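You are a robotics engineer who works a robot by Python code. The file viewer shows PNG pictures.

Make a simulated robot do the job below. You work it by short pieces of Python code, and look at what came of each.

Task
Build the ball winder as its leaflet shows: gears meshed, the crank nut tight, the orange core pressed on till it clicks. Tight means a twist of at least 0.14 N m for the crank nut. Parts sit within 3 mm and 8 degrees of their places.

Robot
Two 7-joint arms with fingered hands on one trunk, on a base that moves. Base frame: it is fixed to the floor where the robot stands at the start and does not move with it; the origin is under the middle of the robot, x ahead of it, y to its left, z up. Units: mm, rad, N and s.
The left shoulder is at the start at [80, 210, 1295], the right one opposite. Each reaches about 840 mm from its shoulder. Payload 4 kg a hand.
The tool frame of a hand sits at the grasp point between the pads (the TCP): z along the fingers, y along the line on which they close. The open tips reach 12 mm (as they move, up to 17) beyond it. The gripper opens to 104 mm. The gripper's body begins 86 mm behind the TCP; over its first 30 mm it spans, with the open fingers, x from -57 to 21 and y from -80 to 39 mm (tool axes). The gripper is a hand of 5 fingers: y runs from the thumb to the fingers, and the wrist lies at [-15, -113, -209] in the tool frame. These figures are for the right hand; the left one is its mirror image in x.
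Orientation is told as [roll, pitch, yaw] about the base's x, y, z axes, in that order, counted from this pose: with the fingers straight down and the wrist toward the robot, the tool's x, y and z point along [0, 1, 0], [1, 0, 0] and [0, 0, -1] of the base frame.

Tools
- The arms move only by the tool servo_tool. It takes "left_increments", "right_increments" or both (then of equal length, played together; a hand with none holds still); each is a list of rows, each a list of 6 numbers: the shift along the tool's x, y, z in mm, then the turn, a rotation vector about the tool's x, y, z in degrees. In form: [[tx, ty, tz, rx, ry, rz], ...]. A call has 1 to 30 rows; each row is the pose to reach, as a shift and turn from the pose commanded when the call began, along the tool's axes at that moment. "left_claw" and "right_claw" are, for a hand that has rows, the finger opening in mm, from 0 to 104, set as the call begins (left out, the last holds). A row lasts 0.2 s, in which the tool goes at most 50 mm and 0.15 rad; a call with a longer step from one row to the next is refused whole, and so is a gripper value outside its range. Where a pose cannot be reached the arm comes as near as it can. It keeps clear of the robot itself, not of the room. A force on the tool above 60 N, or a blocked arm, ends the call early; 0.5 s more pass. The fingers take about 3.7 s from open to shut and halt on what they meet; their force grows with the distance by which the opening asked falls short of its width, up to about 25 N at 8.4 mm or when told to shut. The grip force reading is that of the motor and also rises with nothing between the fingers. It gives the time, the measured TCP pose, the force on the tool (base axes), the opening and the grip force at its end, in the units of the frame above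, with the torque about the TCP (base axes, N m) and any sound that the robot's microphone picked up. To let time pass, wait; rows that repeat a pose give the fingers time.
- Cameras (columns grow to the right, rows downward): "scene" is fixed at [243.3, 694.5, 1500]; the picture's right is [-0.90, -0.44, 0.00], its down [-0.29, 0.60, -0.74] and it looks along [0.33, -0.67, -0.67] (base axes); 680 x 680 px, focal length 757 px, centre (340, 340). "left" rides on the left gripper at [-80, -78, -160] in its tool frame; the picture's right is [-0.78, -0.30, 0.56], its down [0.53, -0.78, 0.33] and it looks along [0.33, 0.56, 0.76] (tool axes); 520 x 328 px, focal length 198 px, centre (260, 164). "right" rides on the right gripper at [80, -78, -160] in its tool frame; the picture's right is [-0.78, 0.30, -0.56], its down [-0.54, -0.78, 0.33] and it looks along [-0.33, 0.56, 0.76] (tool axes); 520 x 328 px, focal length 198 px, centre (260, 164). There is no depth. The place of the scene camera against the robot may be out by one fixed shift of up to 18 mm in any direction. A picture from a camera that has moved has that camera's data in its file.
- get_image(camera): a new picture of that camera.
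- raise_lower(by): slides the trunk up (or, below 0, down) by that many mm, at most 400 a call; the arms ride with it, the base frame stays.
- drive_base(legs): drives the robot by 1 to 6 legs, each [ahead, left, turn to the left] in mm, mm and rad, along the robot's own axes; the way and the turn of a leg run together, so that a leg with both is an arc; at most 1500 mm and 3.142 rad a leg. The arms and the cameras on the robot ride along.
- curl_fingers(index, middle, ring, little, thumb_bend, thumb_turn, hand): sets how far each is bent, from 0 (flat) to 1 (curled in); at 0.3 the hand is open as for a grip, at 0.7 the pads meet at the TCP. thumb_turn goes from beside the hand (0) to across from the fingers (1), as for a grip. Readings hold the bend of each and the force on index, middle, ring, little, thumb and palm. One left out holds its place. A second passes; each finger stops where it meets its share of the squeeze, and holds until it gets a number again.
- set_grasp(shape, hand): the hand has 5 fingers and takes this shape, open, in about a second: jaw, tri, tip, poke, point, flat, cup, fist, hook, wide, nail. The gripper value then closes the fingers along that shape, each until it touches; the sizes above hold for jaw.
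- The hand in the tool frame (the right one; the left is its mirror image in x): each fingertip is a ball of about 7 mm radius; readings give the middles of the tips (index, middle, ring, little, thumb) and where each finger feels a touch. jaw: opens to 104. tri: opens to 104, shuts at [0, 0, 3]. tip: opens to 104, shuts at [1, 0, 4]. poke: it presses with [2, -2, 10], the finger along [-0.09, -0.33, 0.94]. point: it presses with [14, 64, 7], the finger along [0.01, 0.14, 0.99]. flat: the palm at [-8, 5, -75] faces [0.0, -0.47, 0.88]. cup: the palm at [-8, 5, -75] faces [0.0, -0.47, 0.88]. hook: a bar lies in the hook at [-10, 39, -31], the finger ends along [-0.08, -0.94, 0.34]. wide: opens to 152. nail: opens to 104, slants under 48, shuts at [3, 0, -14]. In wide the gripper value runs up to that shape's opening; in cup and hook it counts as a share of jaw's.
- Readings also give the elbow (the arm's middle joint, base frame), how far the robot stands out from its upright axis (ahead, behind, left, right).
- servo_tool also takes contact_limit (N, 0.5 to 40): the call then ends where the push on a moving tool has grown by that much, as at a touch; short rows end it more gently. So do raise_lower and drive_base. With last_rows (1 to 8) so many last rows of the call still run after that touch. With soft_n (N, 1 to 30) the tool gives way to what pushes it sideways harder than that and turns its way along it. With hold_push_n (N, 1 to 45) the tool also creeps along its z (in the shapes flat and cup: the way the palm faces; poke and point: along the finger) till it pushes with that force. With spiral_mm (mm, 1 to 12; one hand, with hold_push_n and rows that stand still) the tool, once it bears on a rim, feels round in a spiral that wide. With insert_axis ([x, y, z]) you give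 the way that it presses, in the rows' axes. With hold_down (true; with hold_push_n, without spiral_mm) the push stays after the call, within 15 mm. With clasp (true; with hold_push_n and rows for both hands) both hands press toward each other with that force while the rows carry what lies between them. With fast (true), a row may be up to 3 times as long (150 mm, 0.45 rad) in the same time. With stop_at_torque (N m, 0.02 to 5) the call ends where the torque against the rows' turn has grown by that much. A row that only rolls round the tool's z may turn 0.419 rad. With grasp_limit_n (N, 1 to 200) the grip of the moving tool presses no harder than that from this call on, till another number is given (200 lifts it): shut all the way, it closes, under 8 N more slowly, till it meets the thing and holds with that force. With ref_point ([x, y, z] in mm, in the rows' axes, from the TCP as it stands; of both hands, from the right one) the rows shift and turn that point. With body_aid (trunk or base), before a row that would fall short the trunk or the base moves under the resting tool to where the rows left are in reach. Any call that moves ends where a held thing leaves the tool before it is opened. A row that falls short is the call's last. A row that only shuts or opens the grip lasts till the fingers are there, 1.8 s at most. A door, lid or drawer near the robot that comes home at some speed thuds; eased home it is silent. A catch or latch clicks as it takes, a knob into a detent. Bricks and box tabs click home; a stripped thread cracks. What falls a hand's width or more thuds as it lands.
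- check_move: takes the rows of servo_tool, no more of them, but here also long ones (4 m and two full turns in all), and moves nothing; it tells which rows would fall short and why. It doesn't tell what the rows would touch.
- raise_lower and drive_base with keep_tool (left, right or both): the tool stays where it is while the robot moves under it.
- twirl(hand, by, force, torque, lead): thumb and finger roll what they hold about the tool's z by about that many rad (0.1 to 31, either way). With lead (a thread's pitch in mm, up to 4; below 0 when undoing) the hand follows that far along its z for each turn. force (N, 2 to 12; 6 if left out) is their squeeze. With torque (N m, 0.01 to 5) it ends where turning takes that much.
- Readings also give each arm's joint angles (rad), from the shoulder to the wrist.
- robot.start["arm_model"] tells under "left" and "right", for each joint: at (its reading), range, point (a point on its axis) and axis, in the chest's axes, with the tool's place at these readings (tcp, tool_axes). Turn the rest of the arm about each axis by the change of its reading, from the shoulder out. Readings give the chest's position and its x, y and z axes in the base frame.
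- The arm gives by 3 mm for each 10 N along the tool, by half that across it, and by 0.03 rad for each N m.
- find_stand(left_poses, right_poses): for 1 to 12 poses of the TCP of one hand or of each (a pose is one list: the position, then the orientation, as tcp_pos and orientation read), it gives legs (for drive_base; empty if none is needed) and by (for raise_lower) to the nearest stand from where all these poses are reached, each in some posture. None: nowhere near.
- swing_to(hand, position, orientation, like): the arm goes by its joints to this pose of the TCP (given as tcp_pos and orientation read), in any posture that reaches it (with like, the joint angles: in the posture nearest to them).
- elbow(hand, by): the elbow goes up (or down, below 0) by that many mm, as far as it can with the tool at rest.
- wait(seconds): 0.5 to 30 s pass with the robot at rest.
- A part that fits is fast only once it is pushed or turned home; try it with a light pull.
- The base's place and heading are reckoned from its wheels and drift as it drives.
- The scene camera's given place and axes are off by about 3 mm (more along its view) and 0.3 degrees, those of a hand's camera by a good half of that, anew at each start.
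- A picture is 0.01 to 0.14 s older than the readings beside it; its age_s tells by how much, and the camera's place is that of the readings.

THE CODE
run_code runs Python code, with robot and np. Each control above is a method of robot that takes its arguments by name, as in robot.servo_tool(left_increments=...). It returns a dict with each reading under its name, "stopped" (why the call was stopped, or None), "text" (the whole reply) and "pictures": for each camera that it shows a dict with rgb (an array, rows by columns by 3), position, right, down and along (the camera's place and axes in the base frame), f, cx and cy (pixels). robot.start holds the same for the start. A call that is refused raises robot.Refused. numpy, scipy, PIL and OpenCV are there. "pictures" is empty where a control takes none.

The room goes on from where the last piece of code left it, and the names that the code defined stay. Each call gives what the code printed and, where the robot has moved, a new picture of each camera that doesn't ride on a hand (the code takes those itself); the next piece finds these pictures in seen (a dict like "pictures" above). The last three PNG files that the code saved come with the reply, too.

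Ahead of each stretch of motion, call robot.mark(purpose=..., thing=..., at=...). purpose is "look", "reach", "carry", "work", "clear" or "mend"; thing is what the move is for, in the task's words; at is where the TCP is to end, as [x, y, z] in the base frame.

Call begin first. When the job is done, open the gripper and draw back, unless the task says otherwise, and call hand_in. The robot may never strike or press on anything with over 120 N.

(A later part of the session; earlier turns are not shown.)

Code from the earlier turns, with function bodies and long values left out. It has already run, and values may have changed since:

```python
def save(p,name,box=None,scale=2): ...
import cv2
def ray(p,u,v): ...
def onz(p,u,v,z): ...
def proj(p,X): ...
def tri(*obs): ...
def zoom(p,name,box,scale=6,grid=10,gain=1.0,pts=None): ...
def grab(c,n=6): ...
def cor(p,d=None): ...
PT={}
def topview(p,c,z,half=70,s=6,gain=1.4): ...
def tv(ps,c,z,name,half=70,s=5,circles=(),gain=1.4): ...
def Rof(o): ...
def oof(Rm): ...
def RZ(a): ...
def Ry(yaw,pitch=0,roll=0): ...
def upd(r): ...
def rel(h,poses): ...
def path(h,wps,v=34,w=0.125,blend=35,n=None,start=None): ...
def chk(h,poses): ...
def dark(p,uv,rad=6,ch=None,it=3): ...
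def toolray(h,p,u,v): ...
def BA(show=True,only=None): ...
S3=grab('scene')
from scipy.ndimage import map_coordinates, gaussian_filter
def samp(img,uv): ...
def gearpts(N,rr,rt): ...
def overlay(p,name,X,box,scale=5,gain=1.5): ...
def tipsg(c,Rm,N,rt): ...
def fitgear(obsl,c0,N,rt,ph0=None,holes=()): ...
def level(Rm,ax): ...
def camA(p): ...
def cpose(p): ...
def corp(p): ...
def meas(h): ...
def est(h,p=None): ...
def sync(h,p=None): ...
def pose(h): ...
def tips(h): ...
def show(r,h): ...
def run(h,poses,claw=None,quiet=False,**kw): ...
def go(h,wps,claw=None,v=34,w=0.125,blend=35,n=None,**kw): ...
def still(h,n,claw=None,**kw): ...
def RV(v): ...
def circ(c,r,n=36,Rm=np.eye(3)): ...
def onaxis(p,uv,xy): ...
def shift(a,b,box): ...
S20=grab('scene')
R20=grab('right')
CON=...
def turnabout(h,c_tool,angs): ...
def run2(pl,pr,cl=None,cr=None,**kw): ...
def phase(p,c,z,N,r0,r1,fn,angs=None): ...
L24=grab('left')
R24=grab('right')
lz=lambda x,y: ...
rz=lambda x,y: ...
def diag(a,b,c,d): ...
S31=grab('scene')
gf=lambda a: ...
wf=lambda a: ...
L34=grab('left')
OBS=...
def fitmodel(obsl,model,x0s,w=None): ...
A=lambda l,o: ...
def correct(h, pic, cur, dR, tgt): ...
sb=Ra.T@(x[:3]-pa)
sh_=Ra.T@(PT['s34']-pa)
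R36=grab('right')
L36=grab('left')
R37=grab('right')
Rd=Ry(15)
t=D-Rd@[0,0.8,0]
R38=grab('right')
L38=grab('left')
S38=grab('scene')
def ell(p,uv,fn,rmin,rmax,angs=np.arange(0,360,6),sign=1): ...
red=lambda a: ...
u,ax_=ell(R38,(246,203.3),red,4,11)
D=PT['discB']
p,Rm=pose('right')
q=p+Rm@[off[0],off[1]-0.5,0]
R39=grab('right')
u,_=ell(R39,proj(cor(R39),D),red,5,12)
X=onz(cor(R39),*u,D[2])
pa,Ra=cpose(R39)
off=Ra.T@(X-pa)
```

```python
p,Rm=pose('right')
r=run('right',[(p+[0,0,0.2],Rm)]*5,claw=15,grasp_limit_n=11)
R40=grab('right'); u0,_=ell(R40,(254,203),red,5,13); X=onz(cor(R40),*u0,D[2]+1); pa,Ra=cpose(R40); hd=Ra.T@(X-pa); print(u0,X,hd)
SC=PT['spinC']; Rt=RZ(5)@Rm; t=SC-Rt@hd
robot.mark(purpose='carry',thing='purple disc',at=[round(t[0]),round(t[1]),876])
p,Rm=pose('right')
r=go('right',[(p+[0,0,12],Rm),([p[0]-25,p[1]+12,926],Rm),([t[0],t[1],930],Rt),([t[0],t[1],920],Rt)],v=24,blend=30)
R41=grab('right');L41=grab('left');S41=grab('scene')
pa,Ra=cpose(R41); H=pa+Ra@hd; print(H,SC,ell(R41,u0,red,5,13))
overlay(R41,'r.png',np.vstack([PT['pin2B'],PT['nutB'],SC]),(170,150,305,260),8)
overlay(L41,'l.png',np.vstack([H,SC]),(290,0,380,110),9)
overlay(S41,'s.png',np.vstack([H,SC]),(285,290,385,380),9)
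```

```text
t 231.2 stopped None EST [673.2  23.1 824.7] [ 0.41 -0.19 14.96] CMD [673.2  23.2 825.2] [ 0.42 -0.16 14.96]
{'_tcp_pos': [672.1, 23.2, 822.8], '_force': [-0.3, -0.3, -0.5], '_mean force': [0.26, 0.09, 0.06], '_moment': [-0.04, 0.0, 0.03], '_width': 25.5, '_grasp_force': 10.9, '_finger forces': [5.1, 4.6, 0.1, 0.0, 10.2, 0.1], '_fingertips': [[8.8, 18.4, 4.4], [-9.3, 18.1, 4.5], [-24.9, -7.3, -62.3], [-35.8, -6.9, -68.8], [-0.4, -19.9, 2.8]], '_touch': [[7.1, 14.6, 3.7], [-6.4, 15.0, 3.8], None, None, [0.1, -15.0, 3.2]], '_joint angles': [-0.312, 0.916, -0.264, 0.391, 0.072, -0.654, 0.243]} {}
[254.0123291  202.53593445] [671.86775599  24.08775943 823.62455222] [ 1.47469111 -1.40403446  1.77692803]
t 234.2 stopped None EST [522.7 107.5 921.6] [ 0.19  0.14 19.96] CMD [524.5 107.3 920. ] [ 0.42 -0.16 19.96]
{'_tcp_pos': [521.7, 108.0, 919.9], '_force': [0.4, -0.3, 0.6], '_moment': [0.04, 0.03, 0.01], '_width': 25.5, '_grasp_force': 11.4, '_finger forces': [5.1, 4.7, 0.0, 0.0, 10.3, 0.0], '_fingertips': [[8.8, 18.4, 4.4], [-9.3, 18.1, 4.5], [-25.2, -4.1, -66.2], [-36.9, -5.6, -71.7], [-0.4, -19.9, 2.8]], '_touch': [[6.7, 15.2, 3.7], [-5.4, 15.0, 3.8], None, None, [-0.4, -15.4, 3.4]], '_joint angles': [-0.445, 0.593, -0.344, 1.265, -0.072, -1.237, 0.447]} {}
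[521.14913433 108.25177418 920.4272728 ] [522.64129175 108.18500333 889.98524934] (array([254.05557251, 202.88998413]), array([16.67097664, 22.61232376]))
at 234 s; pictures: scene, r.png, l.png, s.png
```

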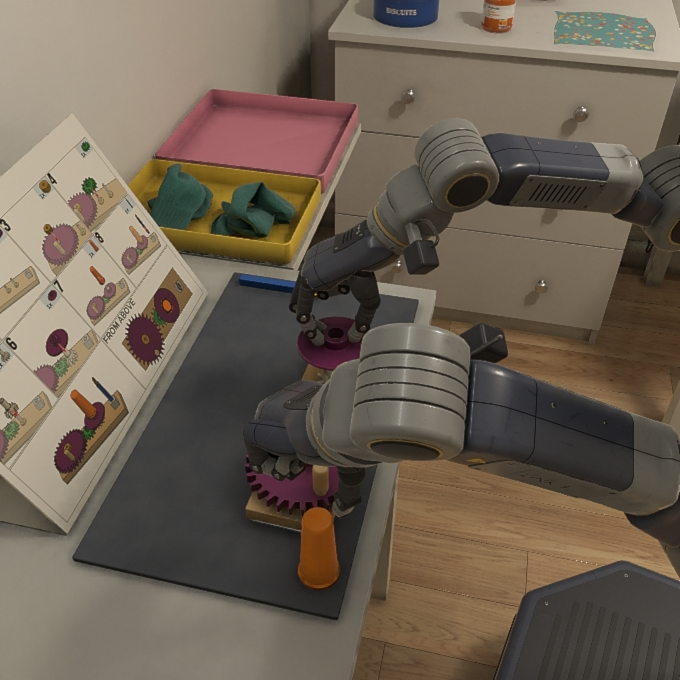

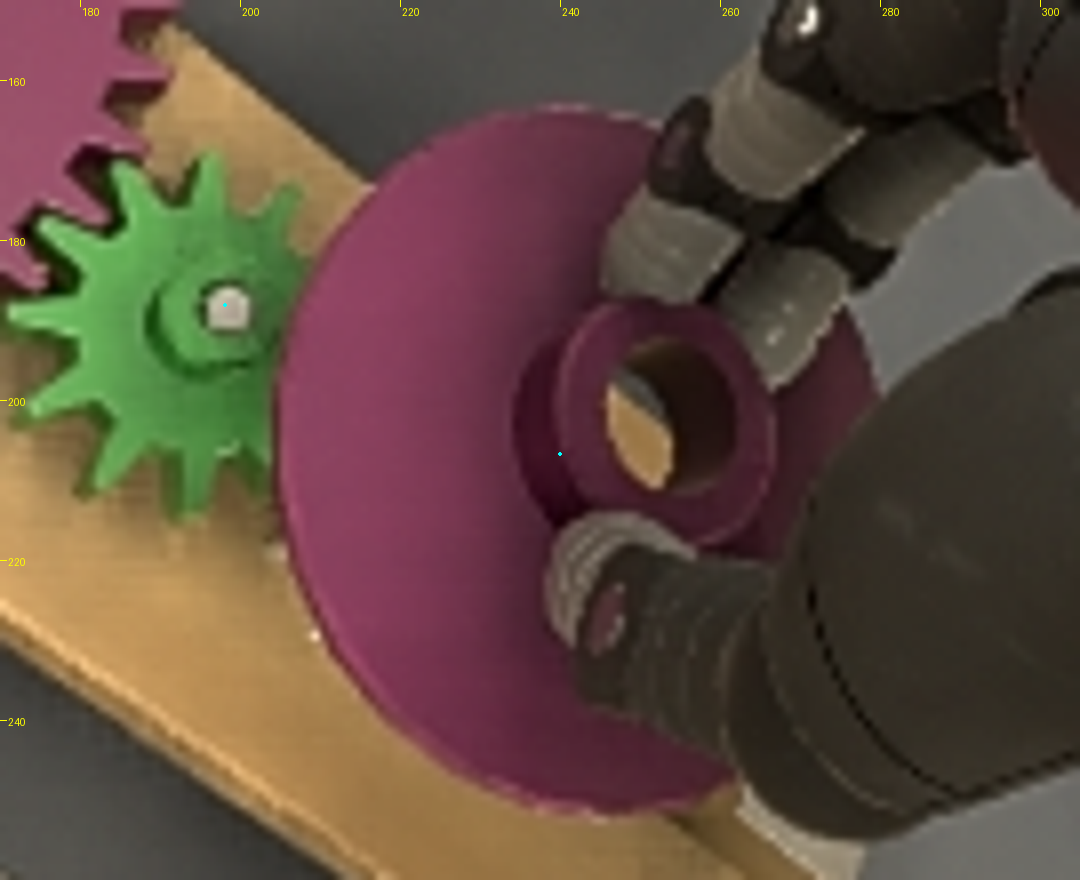

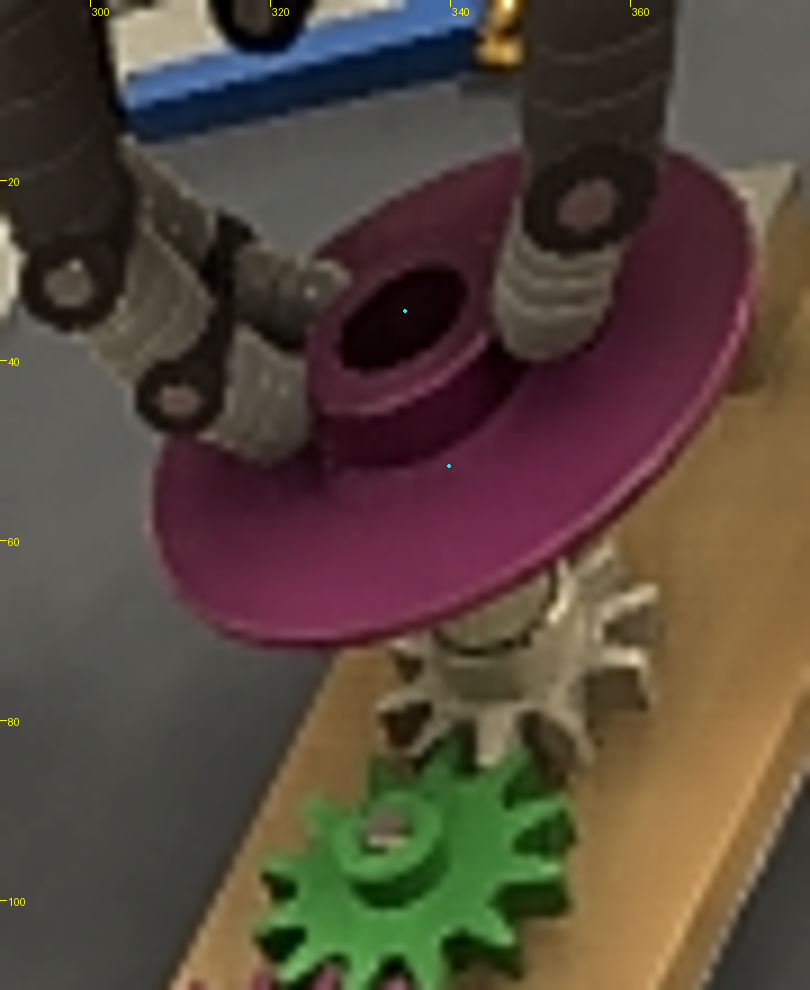

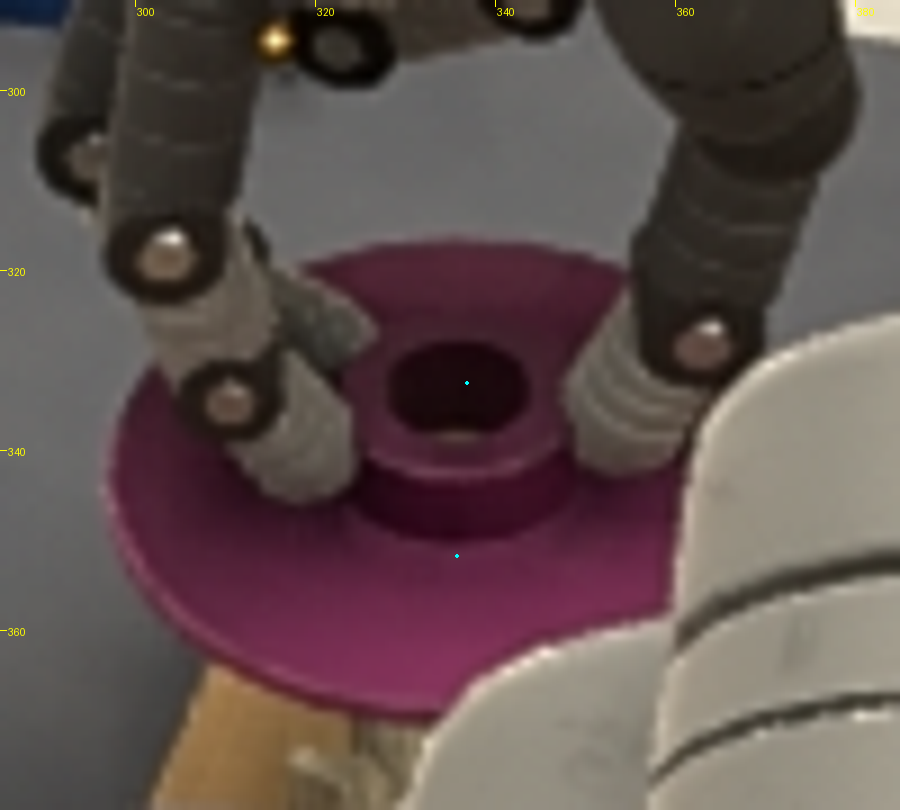

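```python
sh=shift(L24,L41,(280,120,350,190))[0]; print(sh)
OBS+=[('pin2B',R41,(170+228/8,150+309/8),.3),('nutB',L41,np.array(lz(434,477))+sh,.3),('w3B',L41,np.array(lz(594,228))+sh,.4),
('d41',R41,(254.0,202.0),.3),('d41',L41,(290+404/9,317/9),.3),('d41',S41,(285+458/9,290+391/9),.3)]
BA(only=['d41','spinC','pin3B']); SC=PT['spinC']; H=PT['d41']
pa,Ra=cpose(R41); hd=Ra.T@(H-pa); print(hd)
q,Rn=correct('right',R41,H,np.eye(3),[SC[0],SC[1],910])
r=go('right',[(q,Rn)],v=5)
R42=grab('right');L42=grab('left');S42=grab('scene')
pa,Ra=cpose(R42); H2=pa+Ra@hd
us=dark(S42,proj(cor(S42),H2),9.5,ch=0)-dark(S41,(335.9,333.4),9.5,ch=0)+[285+458/9,290+391/9]
ul=ell(L42,proj(corp(L41),H2),red,2.5,9)[0]
print(H2,onz(cor(S42),*us,H2[2]),onz(corp(L41),*ul,H2[2]),SC)
```

```text
[ 0.16 -0.07]
cost 51.00901231789681
scene [ 6.91  5.04  9.53  0.1   0.24 -0.13]
left [-0.25 -0.98  0.17 -0.02 -0.02  0.17]
right [-0.78 -1.83 -0.23 -0.06  0.07  0.17]
d41 [522.3 108.5 918.9] [('r', [-0.0, 0.1]), ('l', [-0.2, 0.1]), ('s', [0.1, -0.1])]
pin3B [522.5 108.2 870.6] [('l', [0.4, 0.4]), ('r', [-0.1, -0.2]), ('l', [-0.3, -0.1]), ('r', [-0.0, -0.4]), ('l', [-0.4, -0.2])]
spinC [522.7 108.2 890. ] [('r', [-0.2, -0.1]), ('s', [-0.0, -0.4]), ('l', [0.6, 0.4])]
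[ 1.28889372 -0.22704768  3.25875408]
t 235.3 stopped None EST [524.4 107.8 911.5] [ 0.2   0.18 20.  ] CMD [524.8 107.  911.1] [ 0.42 -0.16 19.96]
{'_tcp_pos': [525.3, 107.4, 910.8], '_force': [-0.2, 0.0, -0.5], '_moment': [-0.01, -0.01, 0.0], '_width': 25.5, '_grasp_force': 11.1, '_finger forces': [5.0, 4.6, 0.0, 0.1, 10.2, 0.1], '_fingertips': [[8.8, 18.4, 4.4], [-9.3, 18.1, 4.5], [-25.2, -4.1, -66.2], [-36.9, -5.6, -71.7], [-0.4, -19.9, 2.8]], '_touch': [[6.2, 15.3, 3.9], [-6.3, 15.0, 3.6], None, None, [-0.6, -15.3, 2.7]], '_joint angles': [-0.443, 0.586, -0.346, 1.243, -0.075, -1.208, 0.45]} {}
[523.48283686 109.07410695 908.53644042] [524.56416206 106.45970024 908.53644042] [524.79547516 107.22891982 908.53644042] [522.65992615 108.23762807 890.03141359]
at 235 s; pictures: scene
```

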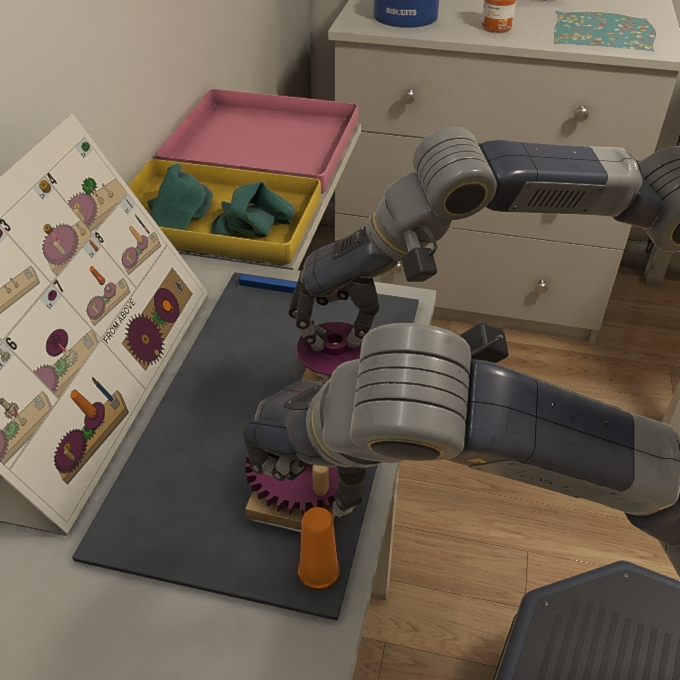

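```python
T=np.array([SC[0],SC[1],908.8])
C=np.vstack([circ(T,9.6,24),circ(T,16,36),circ(T-[0,0,11],45,72)])
zoom(R42,'r.png',(190,160,290,255),10,20,1.6,pts=proj(cor(R42),np.vstack([C,PT['pin2B']])))
zoom(L42,'l.png',(300,15,380,100),10,20,1.6,pts=proj(corp(L41),np.vstack([C,PT['pin2B']])))
zoom(S42,'s.png',(290,310,370,385),10,20,1.6,pts=proj(cor(S42),C))
```

```text
at 235 s; pictures: r.png, l.png, s.png
```

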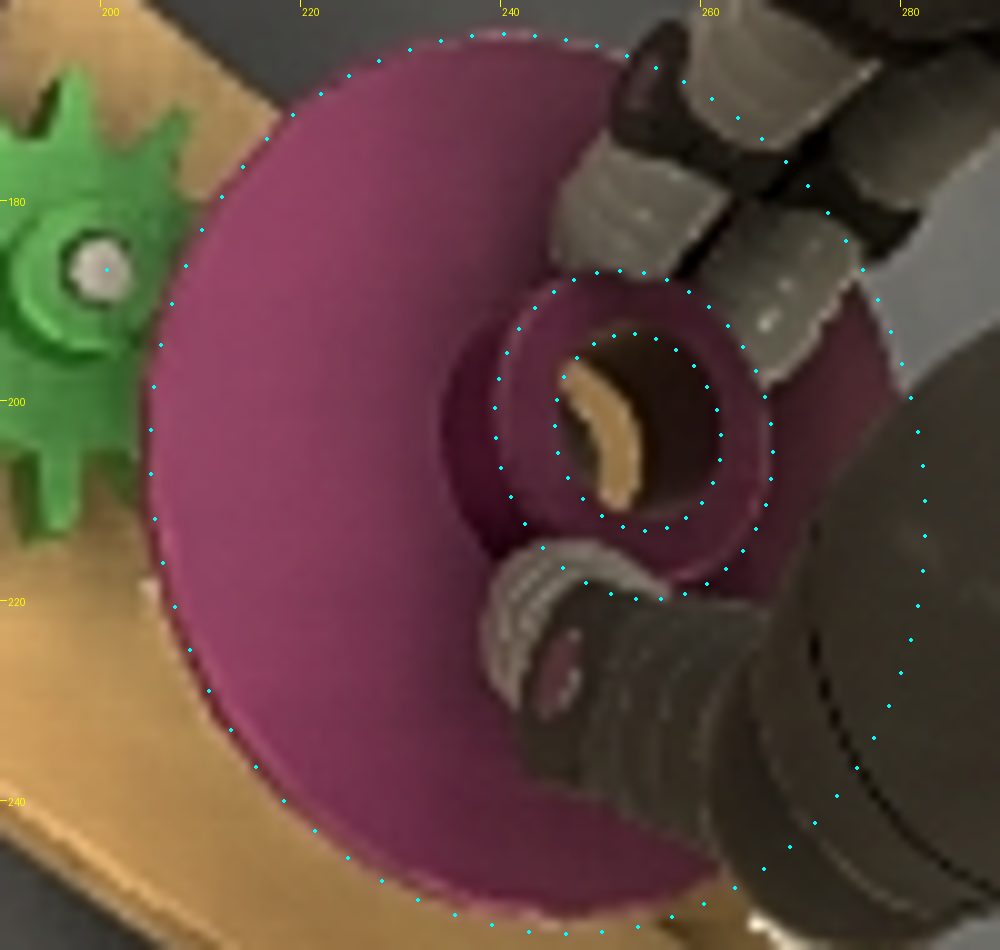

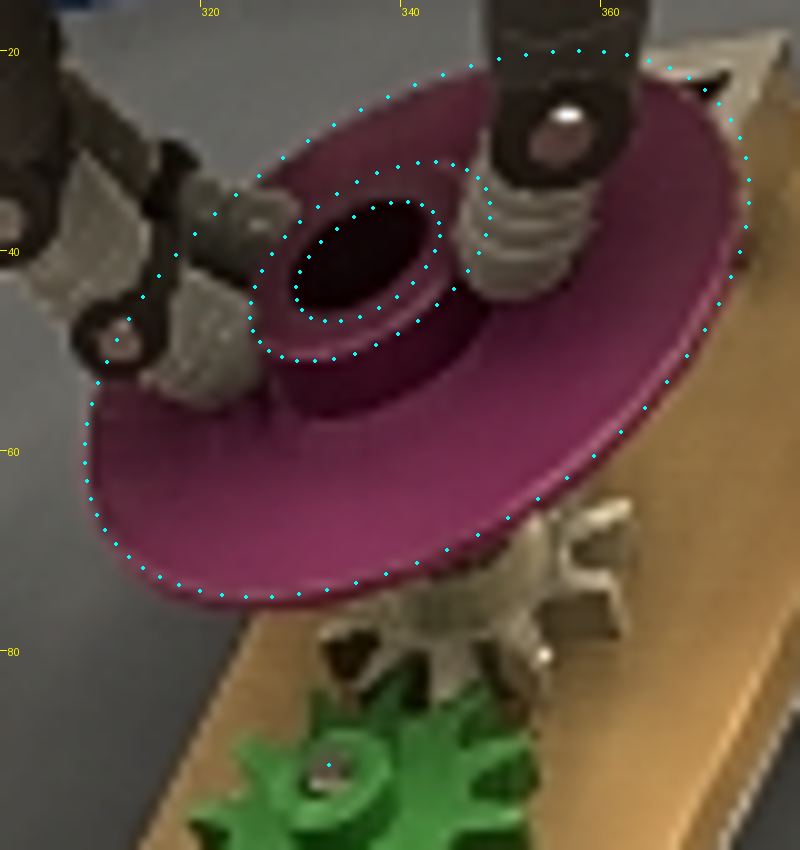

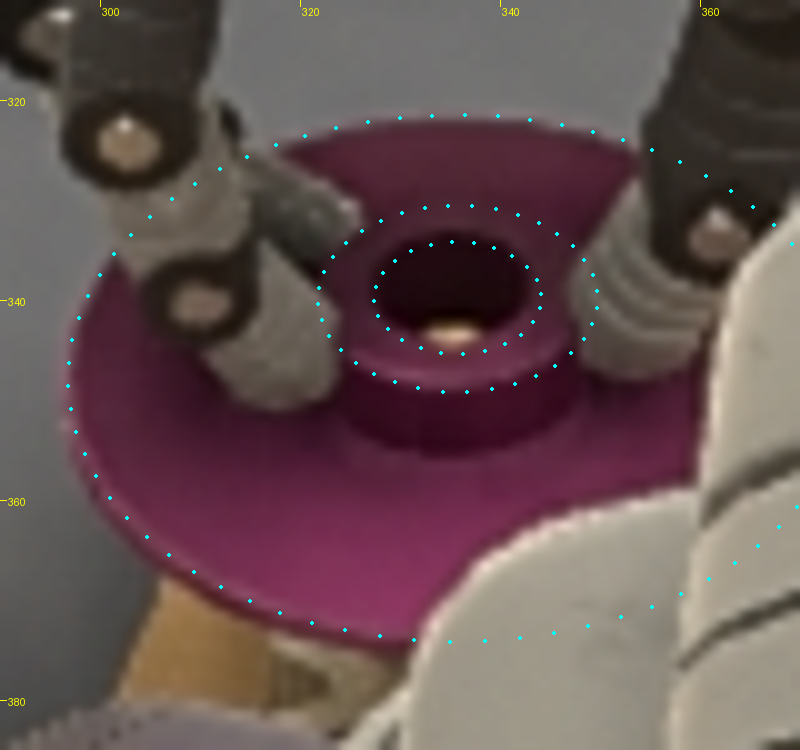

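```python
X,e=tri((cor(S42),334.9,338.7),(corp(L41),335.9,40.4),(cor(R42),254.3,202.0)); print(X,e)
p,Rm=pose('right'); d=np.r_[(SC-(X+H2)/2)[:2],0]; print(d); q=p+d
r=go('right',[(q+[0,0,-1.5],Rm),([q[0],q[1],872],Rm)],v=3,blend=1,contact_limit=2.5)
R43=grab('right');L43=grab('left');S43=grab('scene')
pa,Ra=cpose(R43); print(pa+Ra@hd)
zoom(R43,'r.png',(180,150,300,260),8,10,1.5);zoom(L43,'l.png',(295,25,385,120),9,10,1.5);zoom(S43,'s.png',(290,310,370,400),9,20,1.6)
```

```text
[522.94261018 109.04992501 910.72686186] [0.4, 0.3, 0.4]
[-0.55279737 -0.82438791  0.        ]
t 236.7 stopped stopped in row 5 (right hand): the force on the tool changed by as much as was asked; the commanded pose now lies on the row's line, as far along as the tool got EST [524.5 107.  907.6] [ 0.23  0.17 19.99] CMD [524.5 107.  907.6] [ 0.23  0.17 19.99]
{'_tcp_pos': [524.7, 107.5, 906.3], '_force': [-0.4, 0.2, 0.3], '_moment': [-0.01, -0.01, -0.05], '_width': 25.5, '_grasp_force': 11.3, '_finger forces': [5.2, 4.5, 0.0, 0.1, 10.5, 0.1], '_fingertips': [[8.8, 18.4, 4.4], [-9.3, 18.1, 4.5], [-25.2, -4.1, -66.2], [-36.9, -5.6, -71.7], [-0.4, -19.9, 2.8]], '_touch': [[6.2, 14.3, 3.8], [-6.1, 15.4, 4.4], None, None, [0.2, -15.0, 3.1]], '_joint angles': [-0.442, 0.579, -0.344, 1.239, -0.075, -1.197, 0.449]} {}
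[523.75086142 107.93920818 904.7984015 ]
at 237 s; pictures: scene, r.png, l.png, s.png
```

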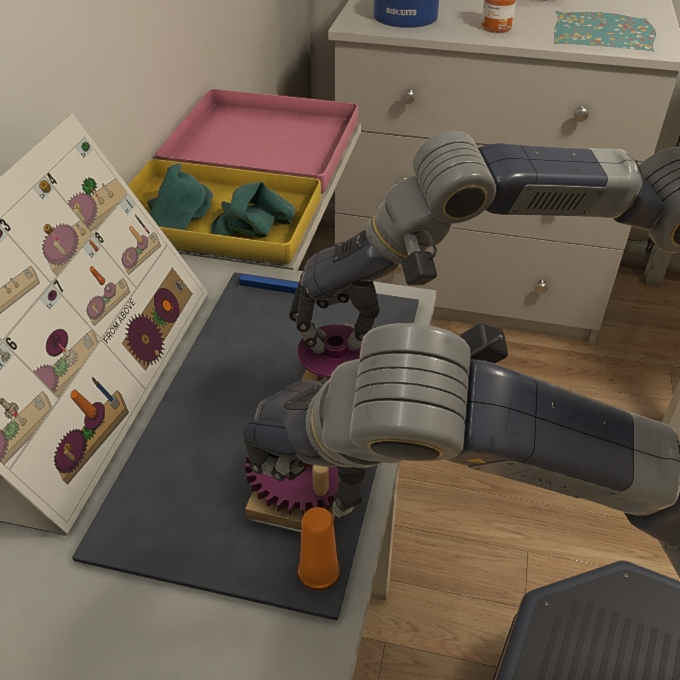

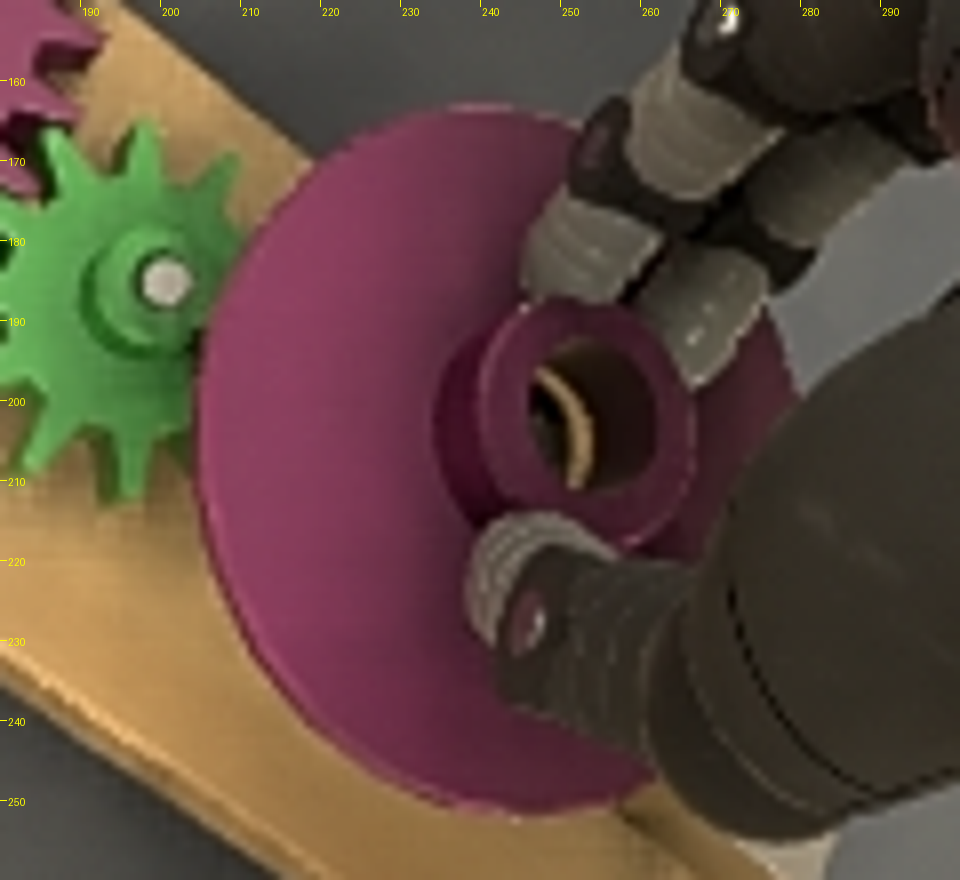

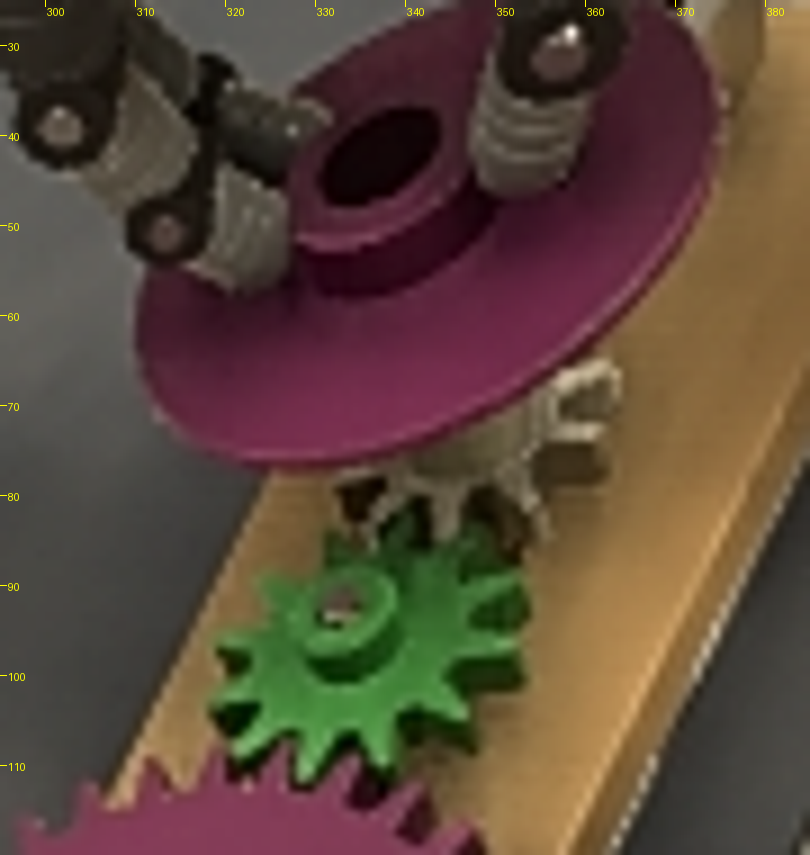

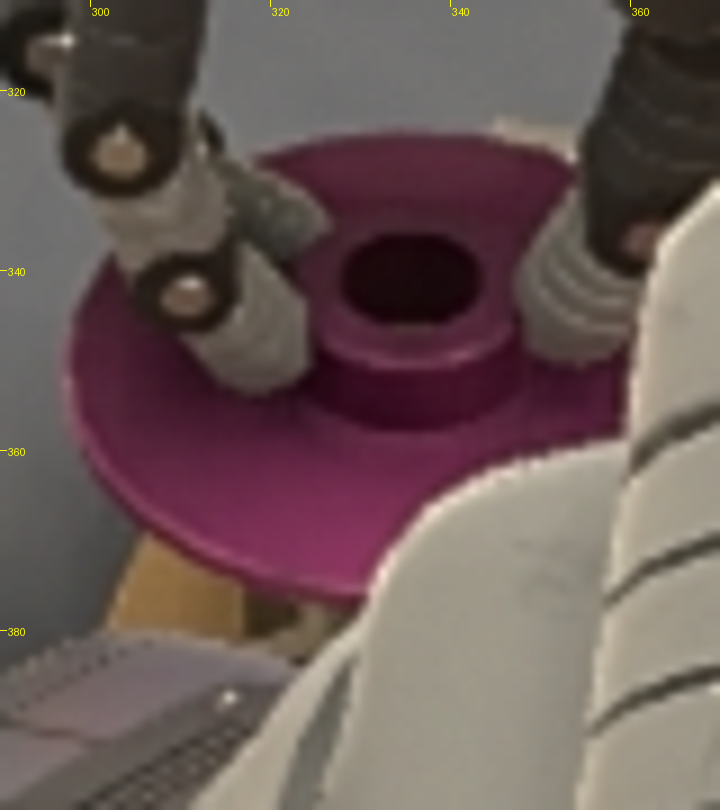

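```python
p,Rm=pose('right')
r=run('right',[(p+np.array([-1.3,1.0,0])*s,Rm) for s in (0.4,0.8,1,1,1,1)],hold_push_n=2.5)
R44=grab('right');L44=grab('left')
pa,Ra=cpose(R44); print(pa+Ra@hd)
zoom(R44,'r.png',(225,175,285,230),14,10,1.8)
```

```text
t 238.4 stopped None EST [521.1 107.3 904.4] [ 0.25  0.24 20.05] CMD [521.1 107.3 904.4] [ 0.25  0.24 20.05]
{'_tcp_pos': [521.4, 107.1, 903.7], '_force': [-0.9, 0.0, -1.2], '_mean force': [0.69, -0.29, 1.6], '_moment': [0.0, -0.04, 0.03], '_width': 25.5, '_grasp_force': 10.8, '_finger forces': [5.2, 4.6, 0.0, 0.1, 10.3, 0.0], '_fingertips': [[8.8, 18.4, 4.4], [-9.3, 18.1, 4.5], [-25.2, -4.1, -66.2], [-36.9, -5.6, -71.7], [-0.4, -19.9, 2.8]], '_touch': [[6.9, 14.8, 3.8], [-6.0, 15.3, 4.3], None, None, [0.0, -15.1, 3.2]], '_joint angles': [-0.445, 0.574, -0.346, 1.237, -0.079, -1.192, 0.454]} {}
[520.36755357 108.4556062  901.38616751]
at 238 s; pictures: scene, r.png
```

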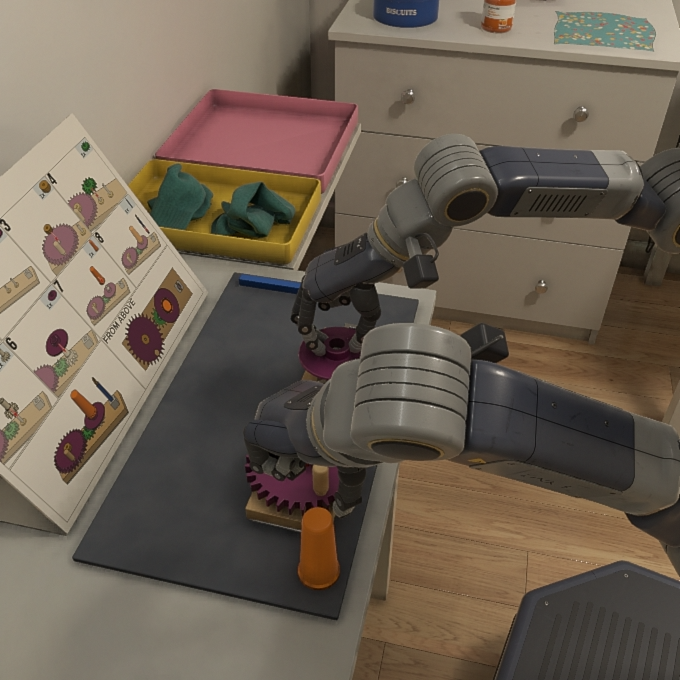

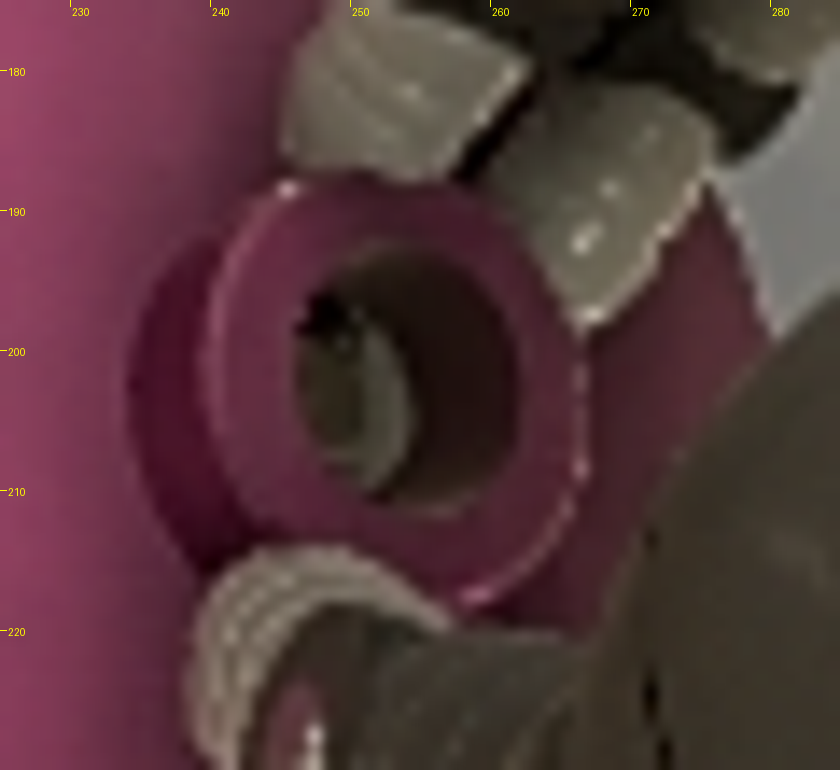

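```python
p,Rm=pose('right')
r=go('right',[([p[0]+0.3,p[1],872],Rm)],v=3,contact_limit=4)
R45=grab('right');L45=grab('left');S45=grab('scene')
pa,Ra=cpose(R45); print(pa+Ra@hd)
zoom(R45,'r.png',(180,150,300,260),8,10,1.5);zoom(L45,'l.png',(295,25,385,120),9,10,1.5);zoom(S45,'s.png',(290,310,370,400),9,20,1.6)
```

```text
t 241.7 stopped stopped in row 13 (right hand): the force on the tool changed by as much as was asked; the commanded pose now lies on the row's line, as far along as the tool got EST [524.1 107.2 876.6] [ 0.26  0.12 19.95] CMD [524.1 107.2 876.6] [ 0.26  0.12 19.95]
{'_tcp_pos': [524.2, 106.8, 875.5], '_force': [0.2, -0.6, 0.3], '_moment': [0.01, -0.02, 0.0], '_width': 25.5, '_grasp_force': 11.2, '_finger forces': [5.2, 4.7, 0.0, 0.1, 10.3, 0.0], '_fingertips': [[8.8, 18.4, 4.4], [-9.3, 18.1, 4.5], [-25.2, -4.1, -66.2], [-36.9, -5.6, -71.7], [-0.4, -19.9, 2.8]], '_touch': [[6.7, 15.3, 3.9], [-6.5, 15.4, 4.3], None, None, [-1.4, -14.8, 3.0]], '_joint angles': [-0.445, 0.553, -0.347, 1.169, -0.093, -1.105, 0.469]} {}
[523.45915025 108.4335125  873.7371708 ]
at 242 s; pictures: scene, r.png, l.png, s.png
```

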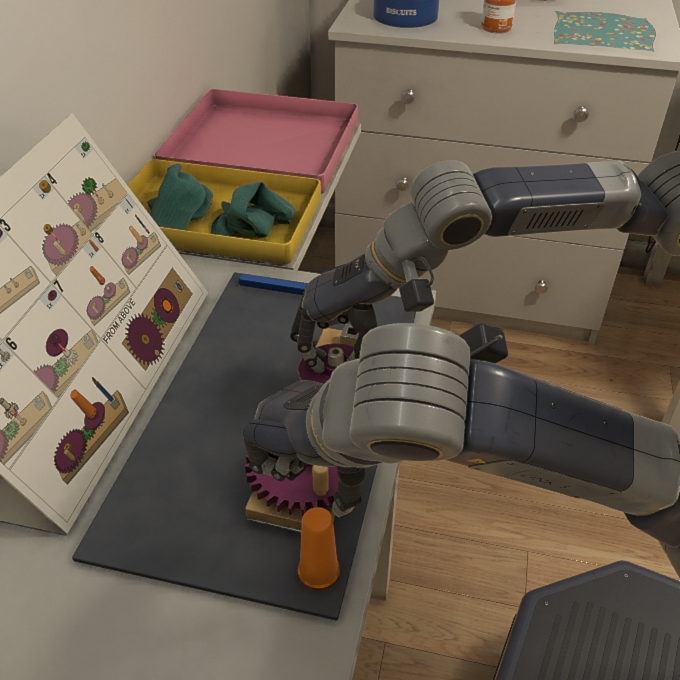

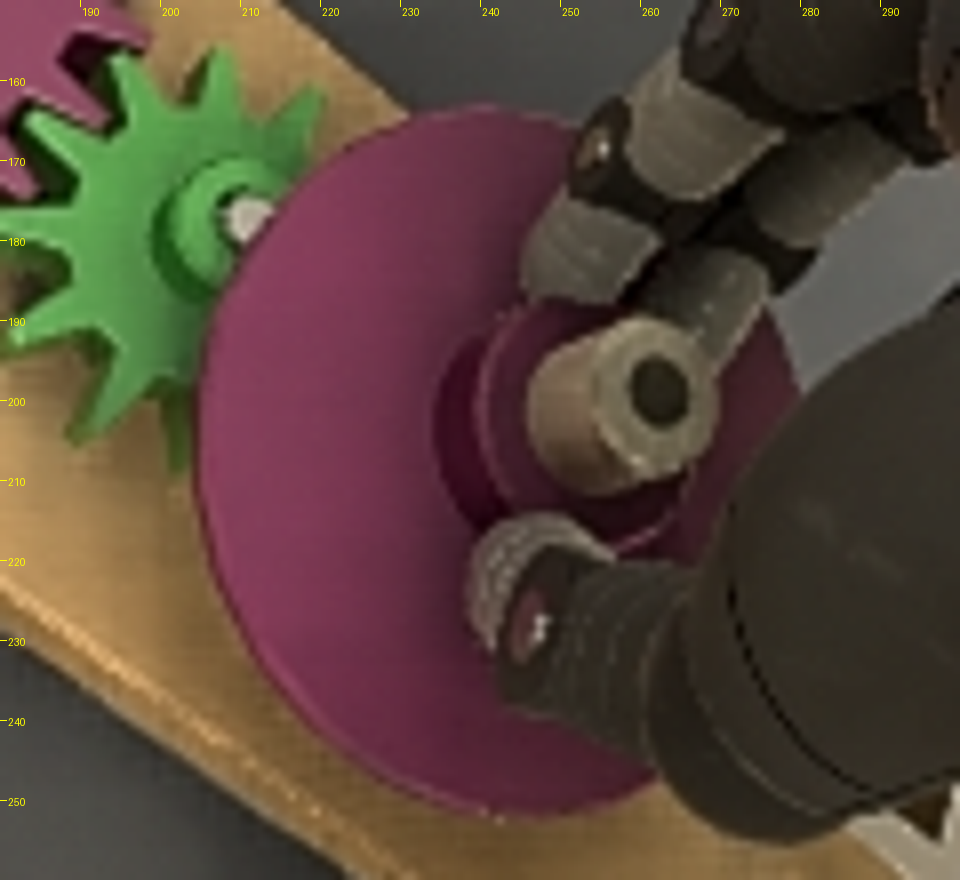

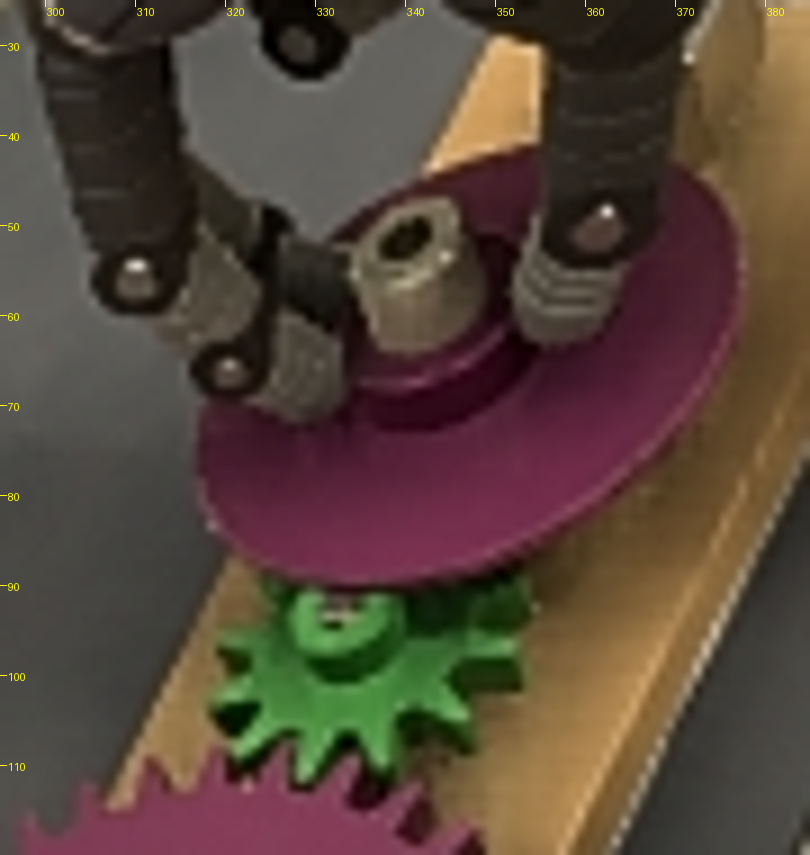

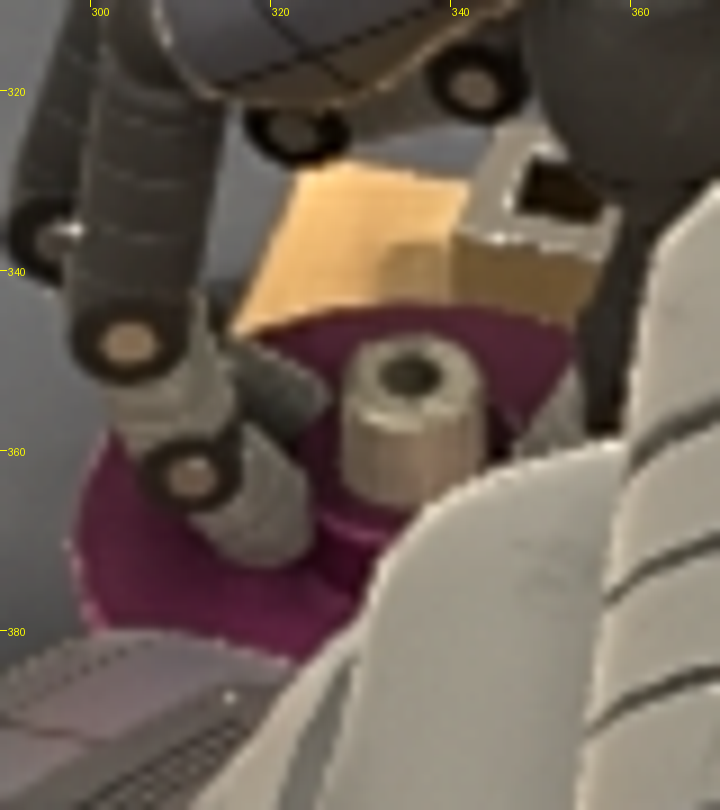

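```python
robot.mark(purpose='clear',thing='purple disc',at=[524,107,920])
p,Rm=pose('right')
r=run('right',[(p,Rm)]*2+[(p+[0,0,z],Rm) for z in (3,12,26,38,44)],claw=44)
R46=grab('right');L46=grab('left');S46=grab('scene')
zoom(S31,'s.png',(225,260,335,315),10,10,1.5)
zoom(S3,'s0.png',(225,260,335,315),10,10,1.5)
zoom(R20,'r.png',(170,95,220,160),14,10,1.4)
zoom(S20,'s.png',(225,260,335,315),10,10,1.5)
zoom(R24,'r2.png',(250,85,300,165),12,10,1.4)
```

```text
t 244.4 stopped None EST [523.2 106.1 919.9] [ 0.33  0.07 19.99] CMD [524.1 107.2 920.6] [ 0.26  0.12 19.95]
{'_tcp_pos': [523.3, 106.1, 918.6], '_force': [0.0, -0.1, 1.0], '_moment': [0.0, -0.01, -0.03], '_width': 42.6, '_grasp_force': 0.0, '_finger forces': [0.0, 0.1, 0.0, 0.0, 0.1, 0.0], '_fingertips': [[8.4, 29.1, 3.5], [-9.5, 28.6, 4.7], [-23.8, -6.8, -54.7], [-35.5, -8.0, -62.4], [0.2, -29.4, 3.5]], '_joint angles': [-0.443, 0.59, -0.339, 1.265, -0.073, -1.234, 0.442]} {}
at 244 s; pictures: scene, r.png, s.png, r2.png
```

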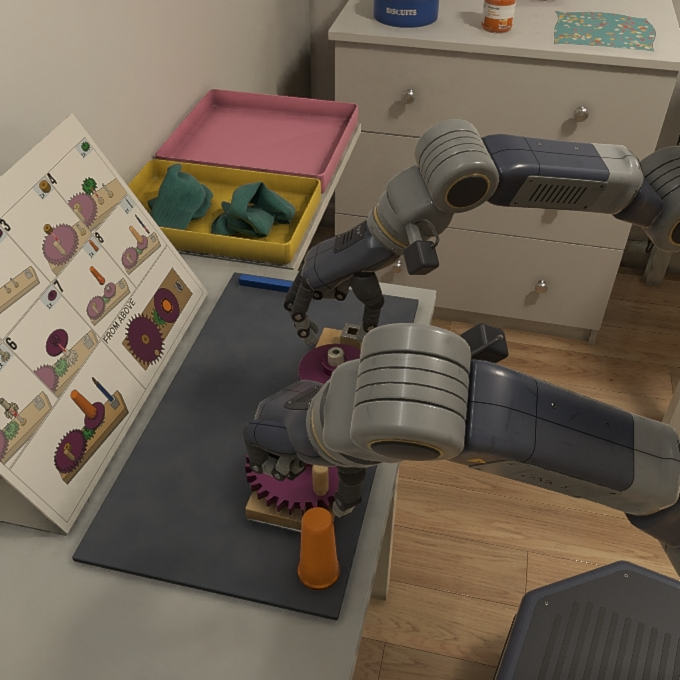

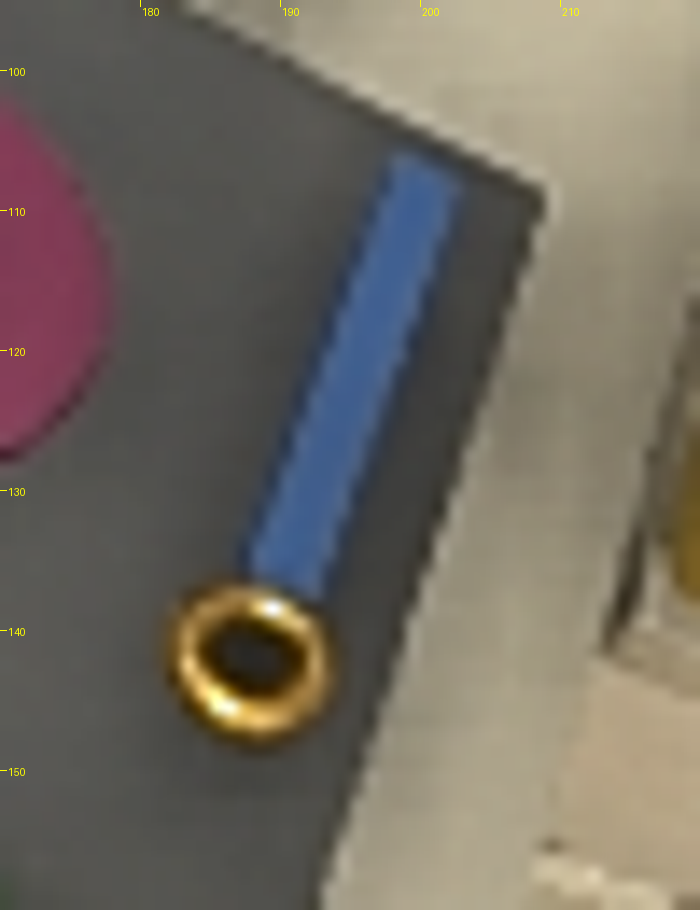

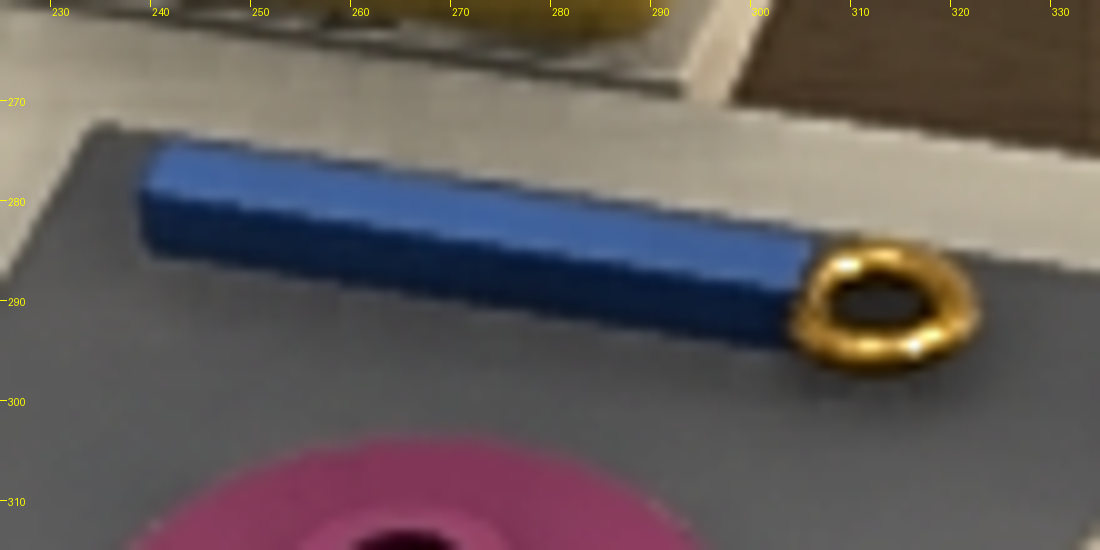

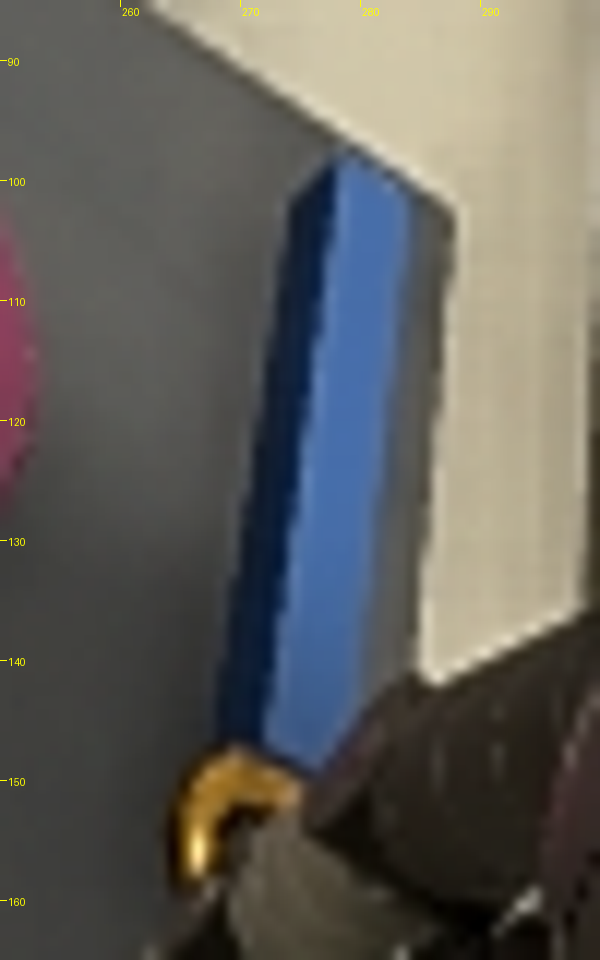

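```python
s_=lambda x,y:(225+x/10,260+y/10); r1=lambda x,y:(170+x/14,95+y/14); r2=lambda x,y:(250+x/12,85+y/12)
g={}
g['fL']=tri((cor(S20),*s_(142,188)),(corp(R20),*r1(398,148)),(corp(R24),*r2(340,150)))
g['fR']=tri((cor(S20),*s_(168,135)),(corp(R20),*r1(464,183)),(corp(R24),*r2(413,200)))
g['fLb']=tri((cor(S20),*s_(147,252)),(corp(R24),*r2(288,203)))
g['nL']=tri((cor(S20),*s_(800,293)),(corp(R20),*r1(243,572)),(corp(R24),*r2(262,745)))
g['nR']=tri((cor(S20),*s_(818,236)),(corp(R20),*r1(319,600)))
g['ring']=tri((cor(S20),*s_(884,305)),(corp(R20),*r1(252,662)))
for k,v in g.items(): print(k,v[0].round(1),v[1])
F=(g['fL'][0]+g['fR'][0])/2;Nn=(g['nL'][0]+g['nR'][0])/2; print(F,Nn,np.linalg.norm(F-Nn),np.degrees(np.arctan2(*(F-Nn)[[1,0]])))
c=corp(R24); zs=PT['sockB'][2]
so=np.array([onz(c,*rz(*q),zs) for q in [(568,526),(690,574),(647,689),(511,640)]]); si=np.array([onz(c,*rz(*q),zs) for q in [(585,563),(654,589),(630,648),(557,622)]])
for s in (so,si): d=np.roll(s,-1,0)-s; print(s.mean(0).round(1),np.linalg.norm(d,axis=1).round(1),np.degrees(np.arctan2(d[:,1],d[:,0])).round(1))
Rk=Ry(99); Rup=RZ(10.7)@np.array([[0,0,1],[1,0,0],[0,1,0.]]).T
print(np.linalg.det(Rup))
chk('right',[([620,-40,930],Ry(60)),([675,-64,900],Rk),([675,-64,820],Rk),([665,-64,930],Rk),([560,-10,960],Rup),([538,30,945],Rup),([538,30,910],Rup)])
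print(robot.find_stand(right_poses=[[675,-64,820,*oof(Rk)],[538,30,910,*oof(Rup)]])['text'])
```

```text
fL [751.2 -38.9 818.5] [0.1, 0.7, 0.6]
fR [754.5 -51.9 818.1] [0.2, 0.6, 0.7]
fLb [752.3 -40.2 805.2] [0.2, 0.2]
nL [654.6 -59.7 818.8] [0.8, 0.9, 0.3]
nR [658.2 -72.1 819. ] [0.7, 0.7]
ring [645.3 -68.8 812.6] [0.0, 0.0]
[752.86402953 -45.39785945 818.29521652] [656.39075717 -65.88668899 818.91490354] 98.62691533715001 11.99022748941553
[537.5  29.2 854.1] [24.8 26.  25.2 25.1] [ -78.3 -168.9   99.6   10.2]
[537.6  29.3 854.1] [13.7 13.3 13.8 13.1] [ -78.2 -169.4  100.8   10.2]
0.9999999999999998
right hand would fall short: row 2, 3, 4, 5 (row 2: joint 4 at its end (1 is at the shoulder); short by 27.0 mm and 0.262 rad; another posture of the arm reaches the last pose; with body_aid the robot looks for a place from which the rows are in reach)
right fingertips at the last pose, as now bent (base frame): [[564.0, 39.0, 917.0], [564.0, 39.0, 900.0], [539.0, -25.0, 884.0], [540.0, -32.0, 872.0], [506.0, 27.0, 908.0]]
legs: [[225.0, 0.0, 0.0]]
by: 0.0
at 244 s; pictures: scene
```

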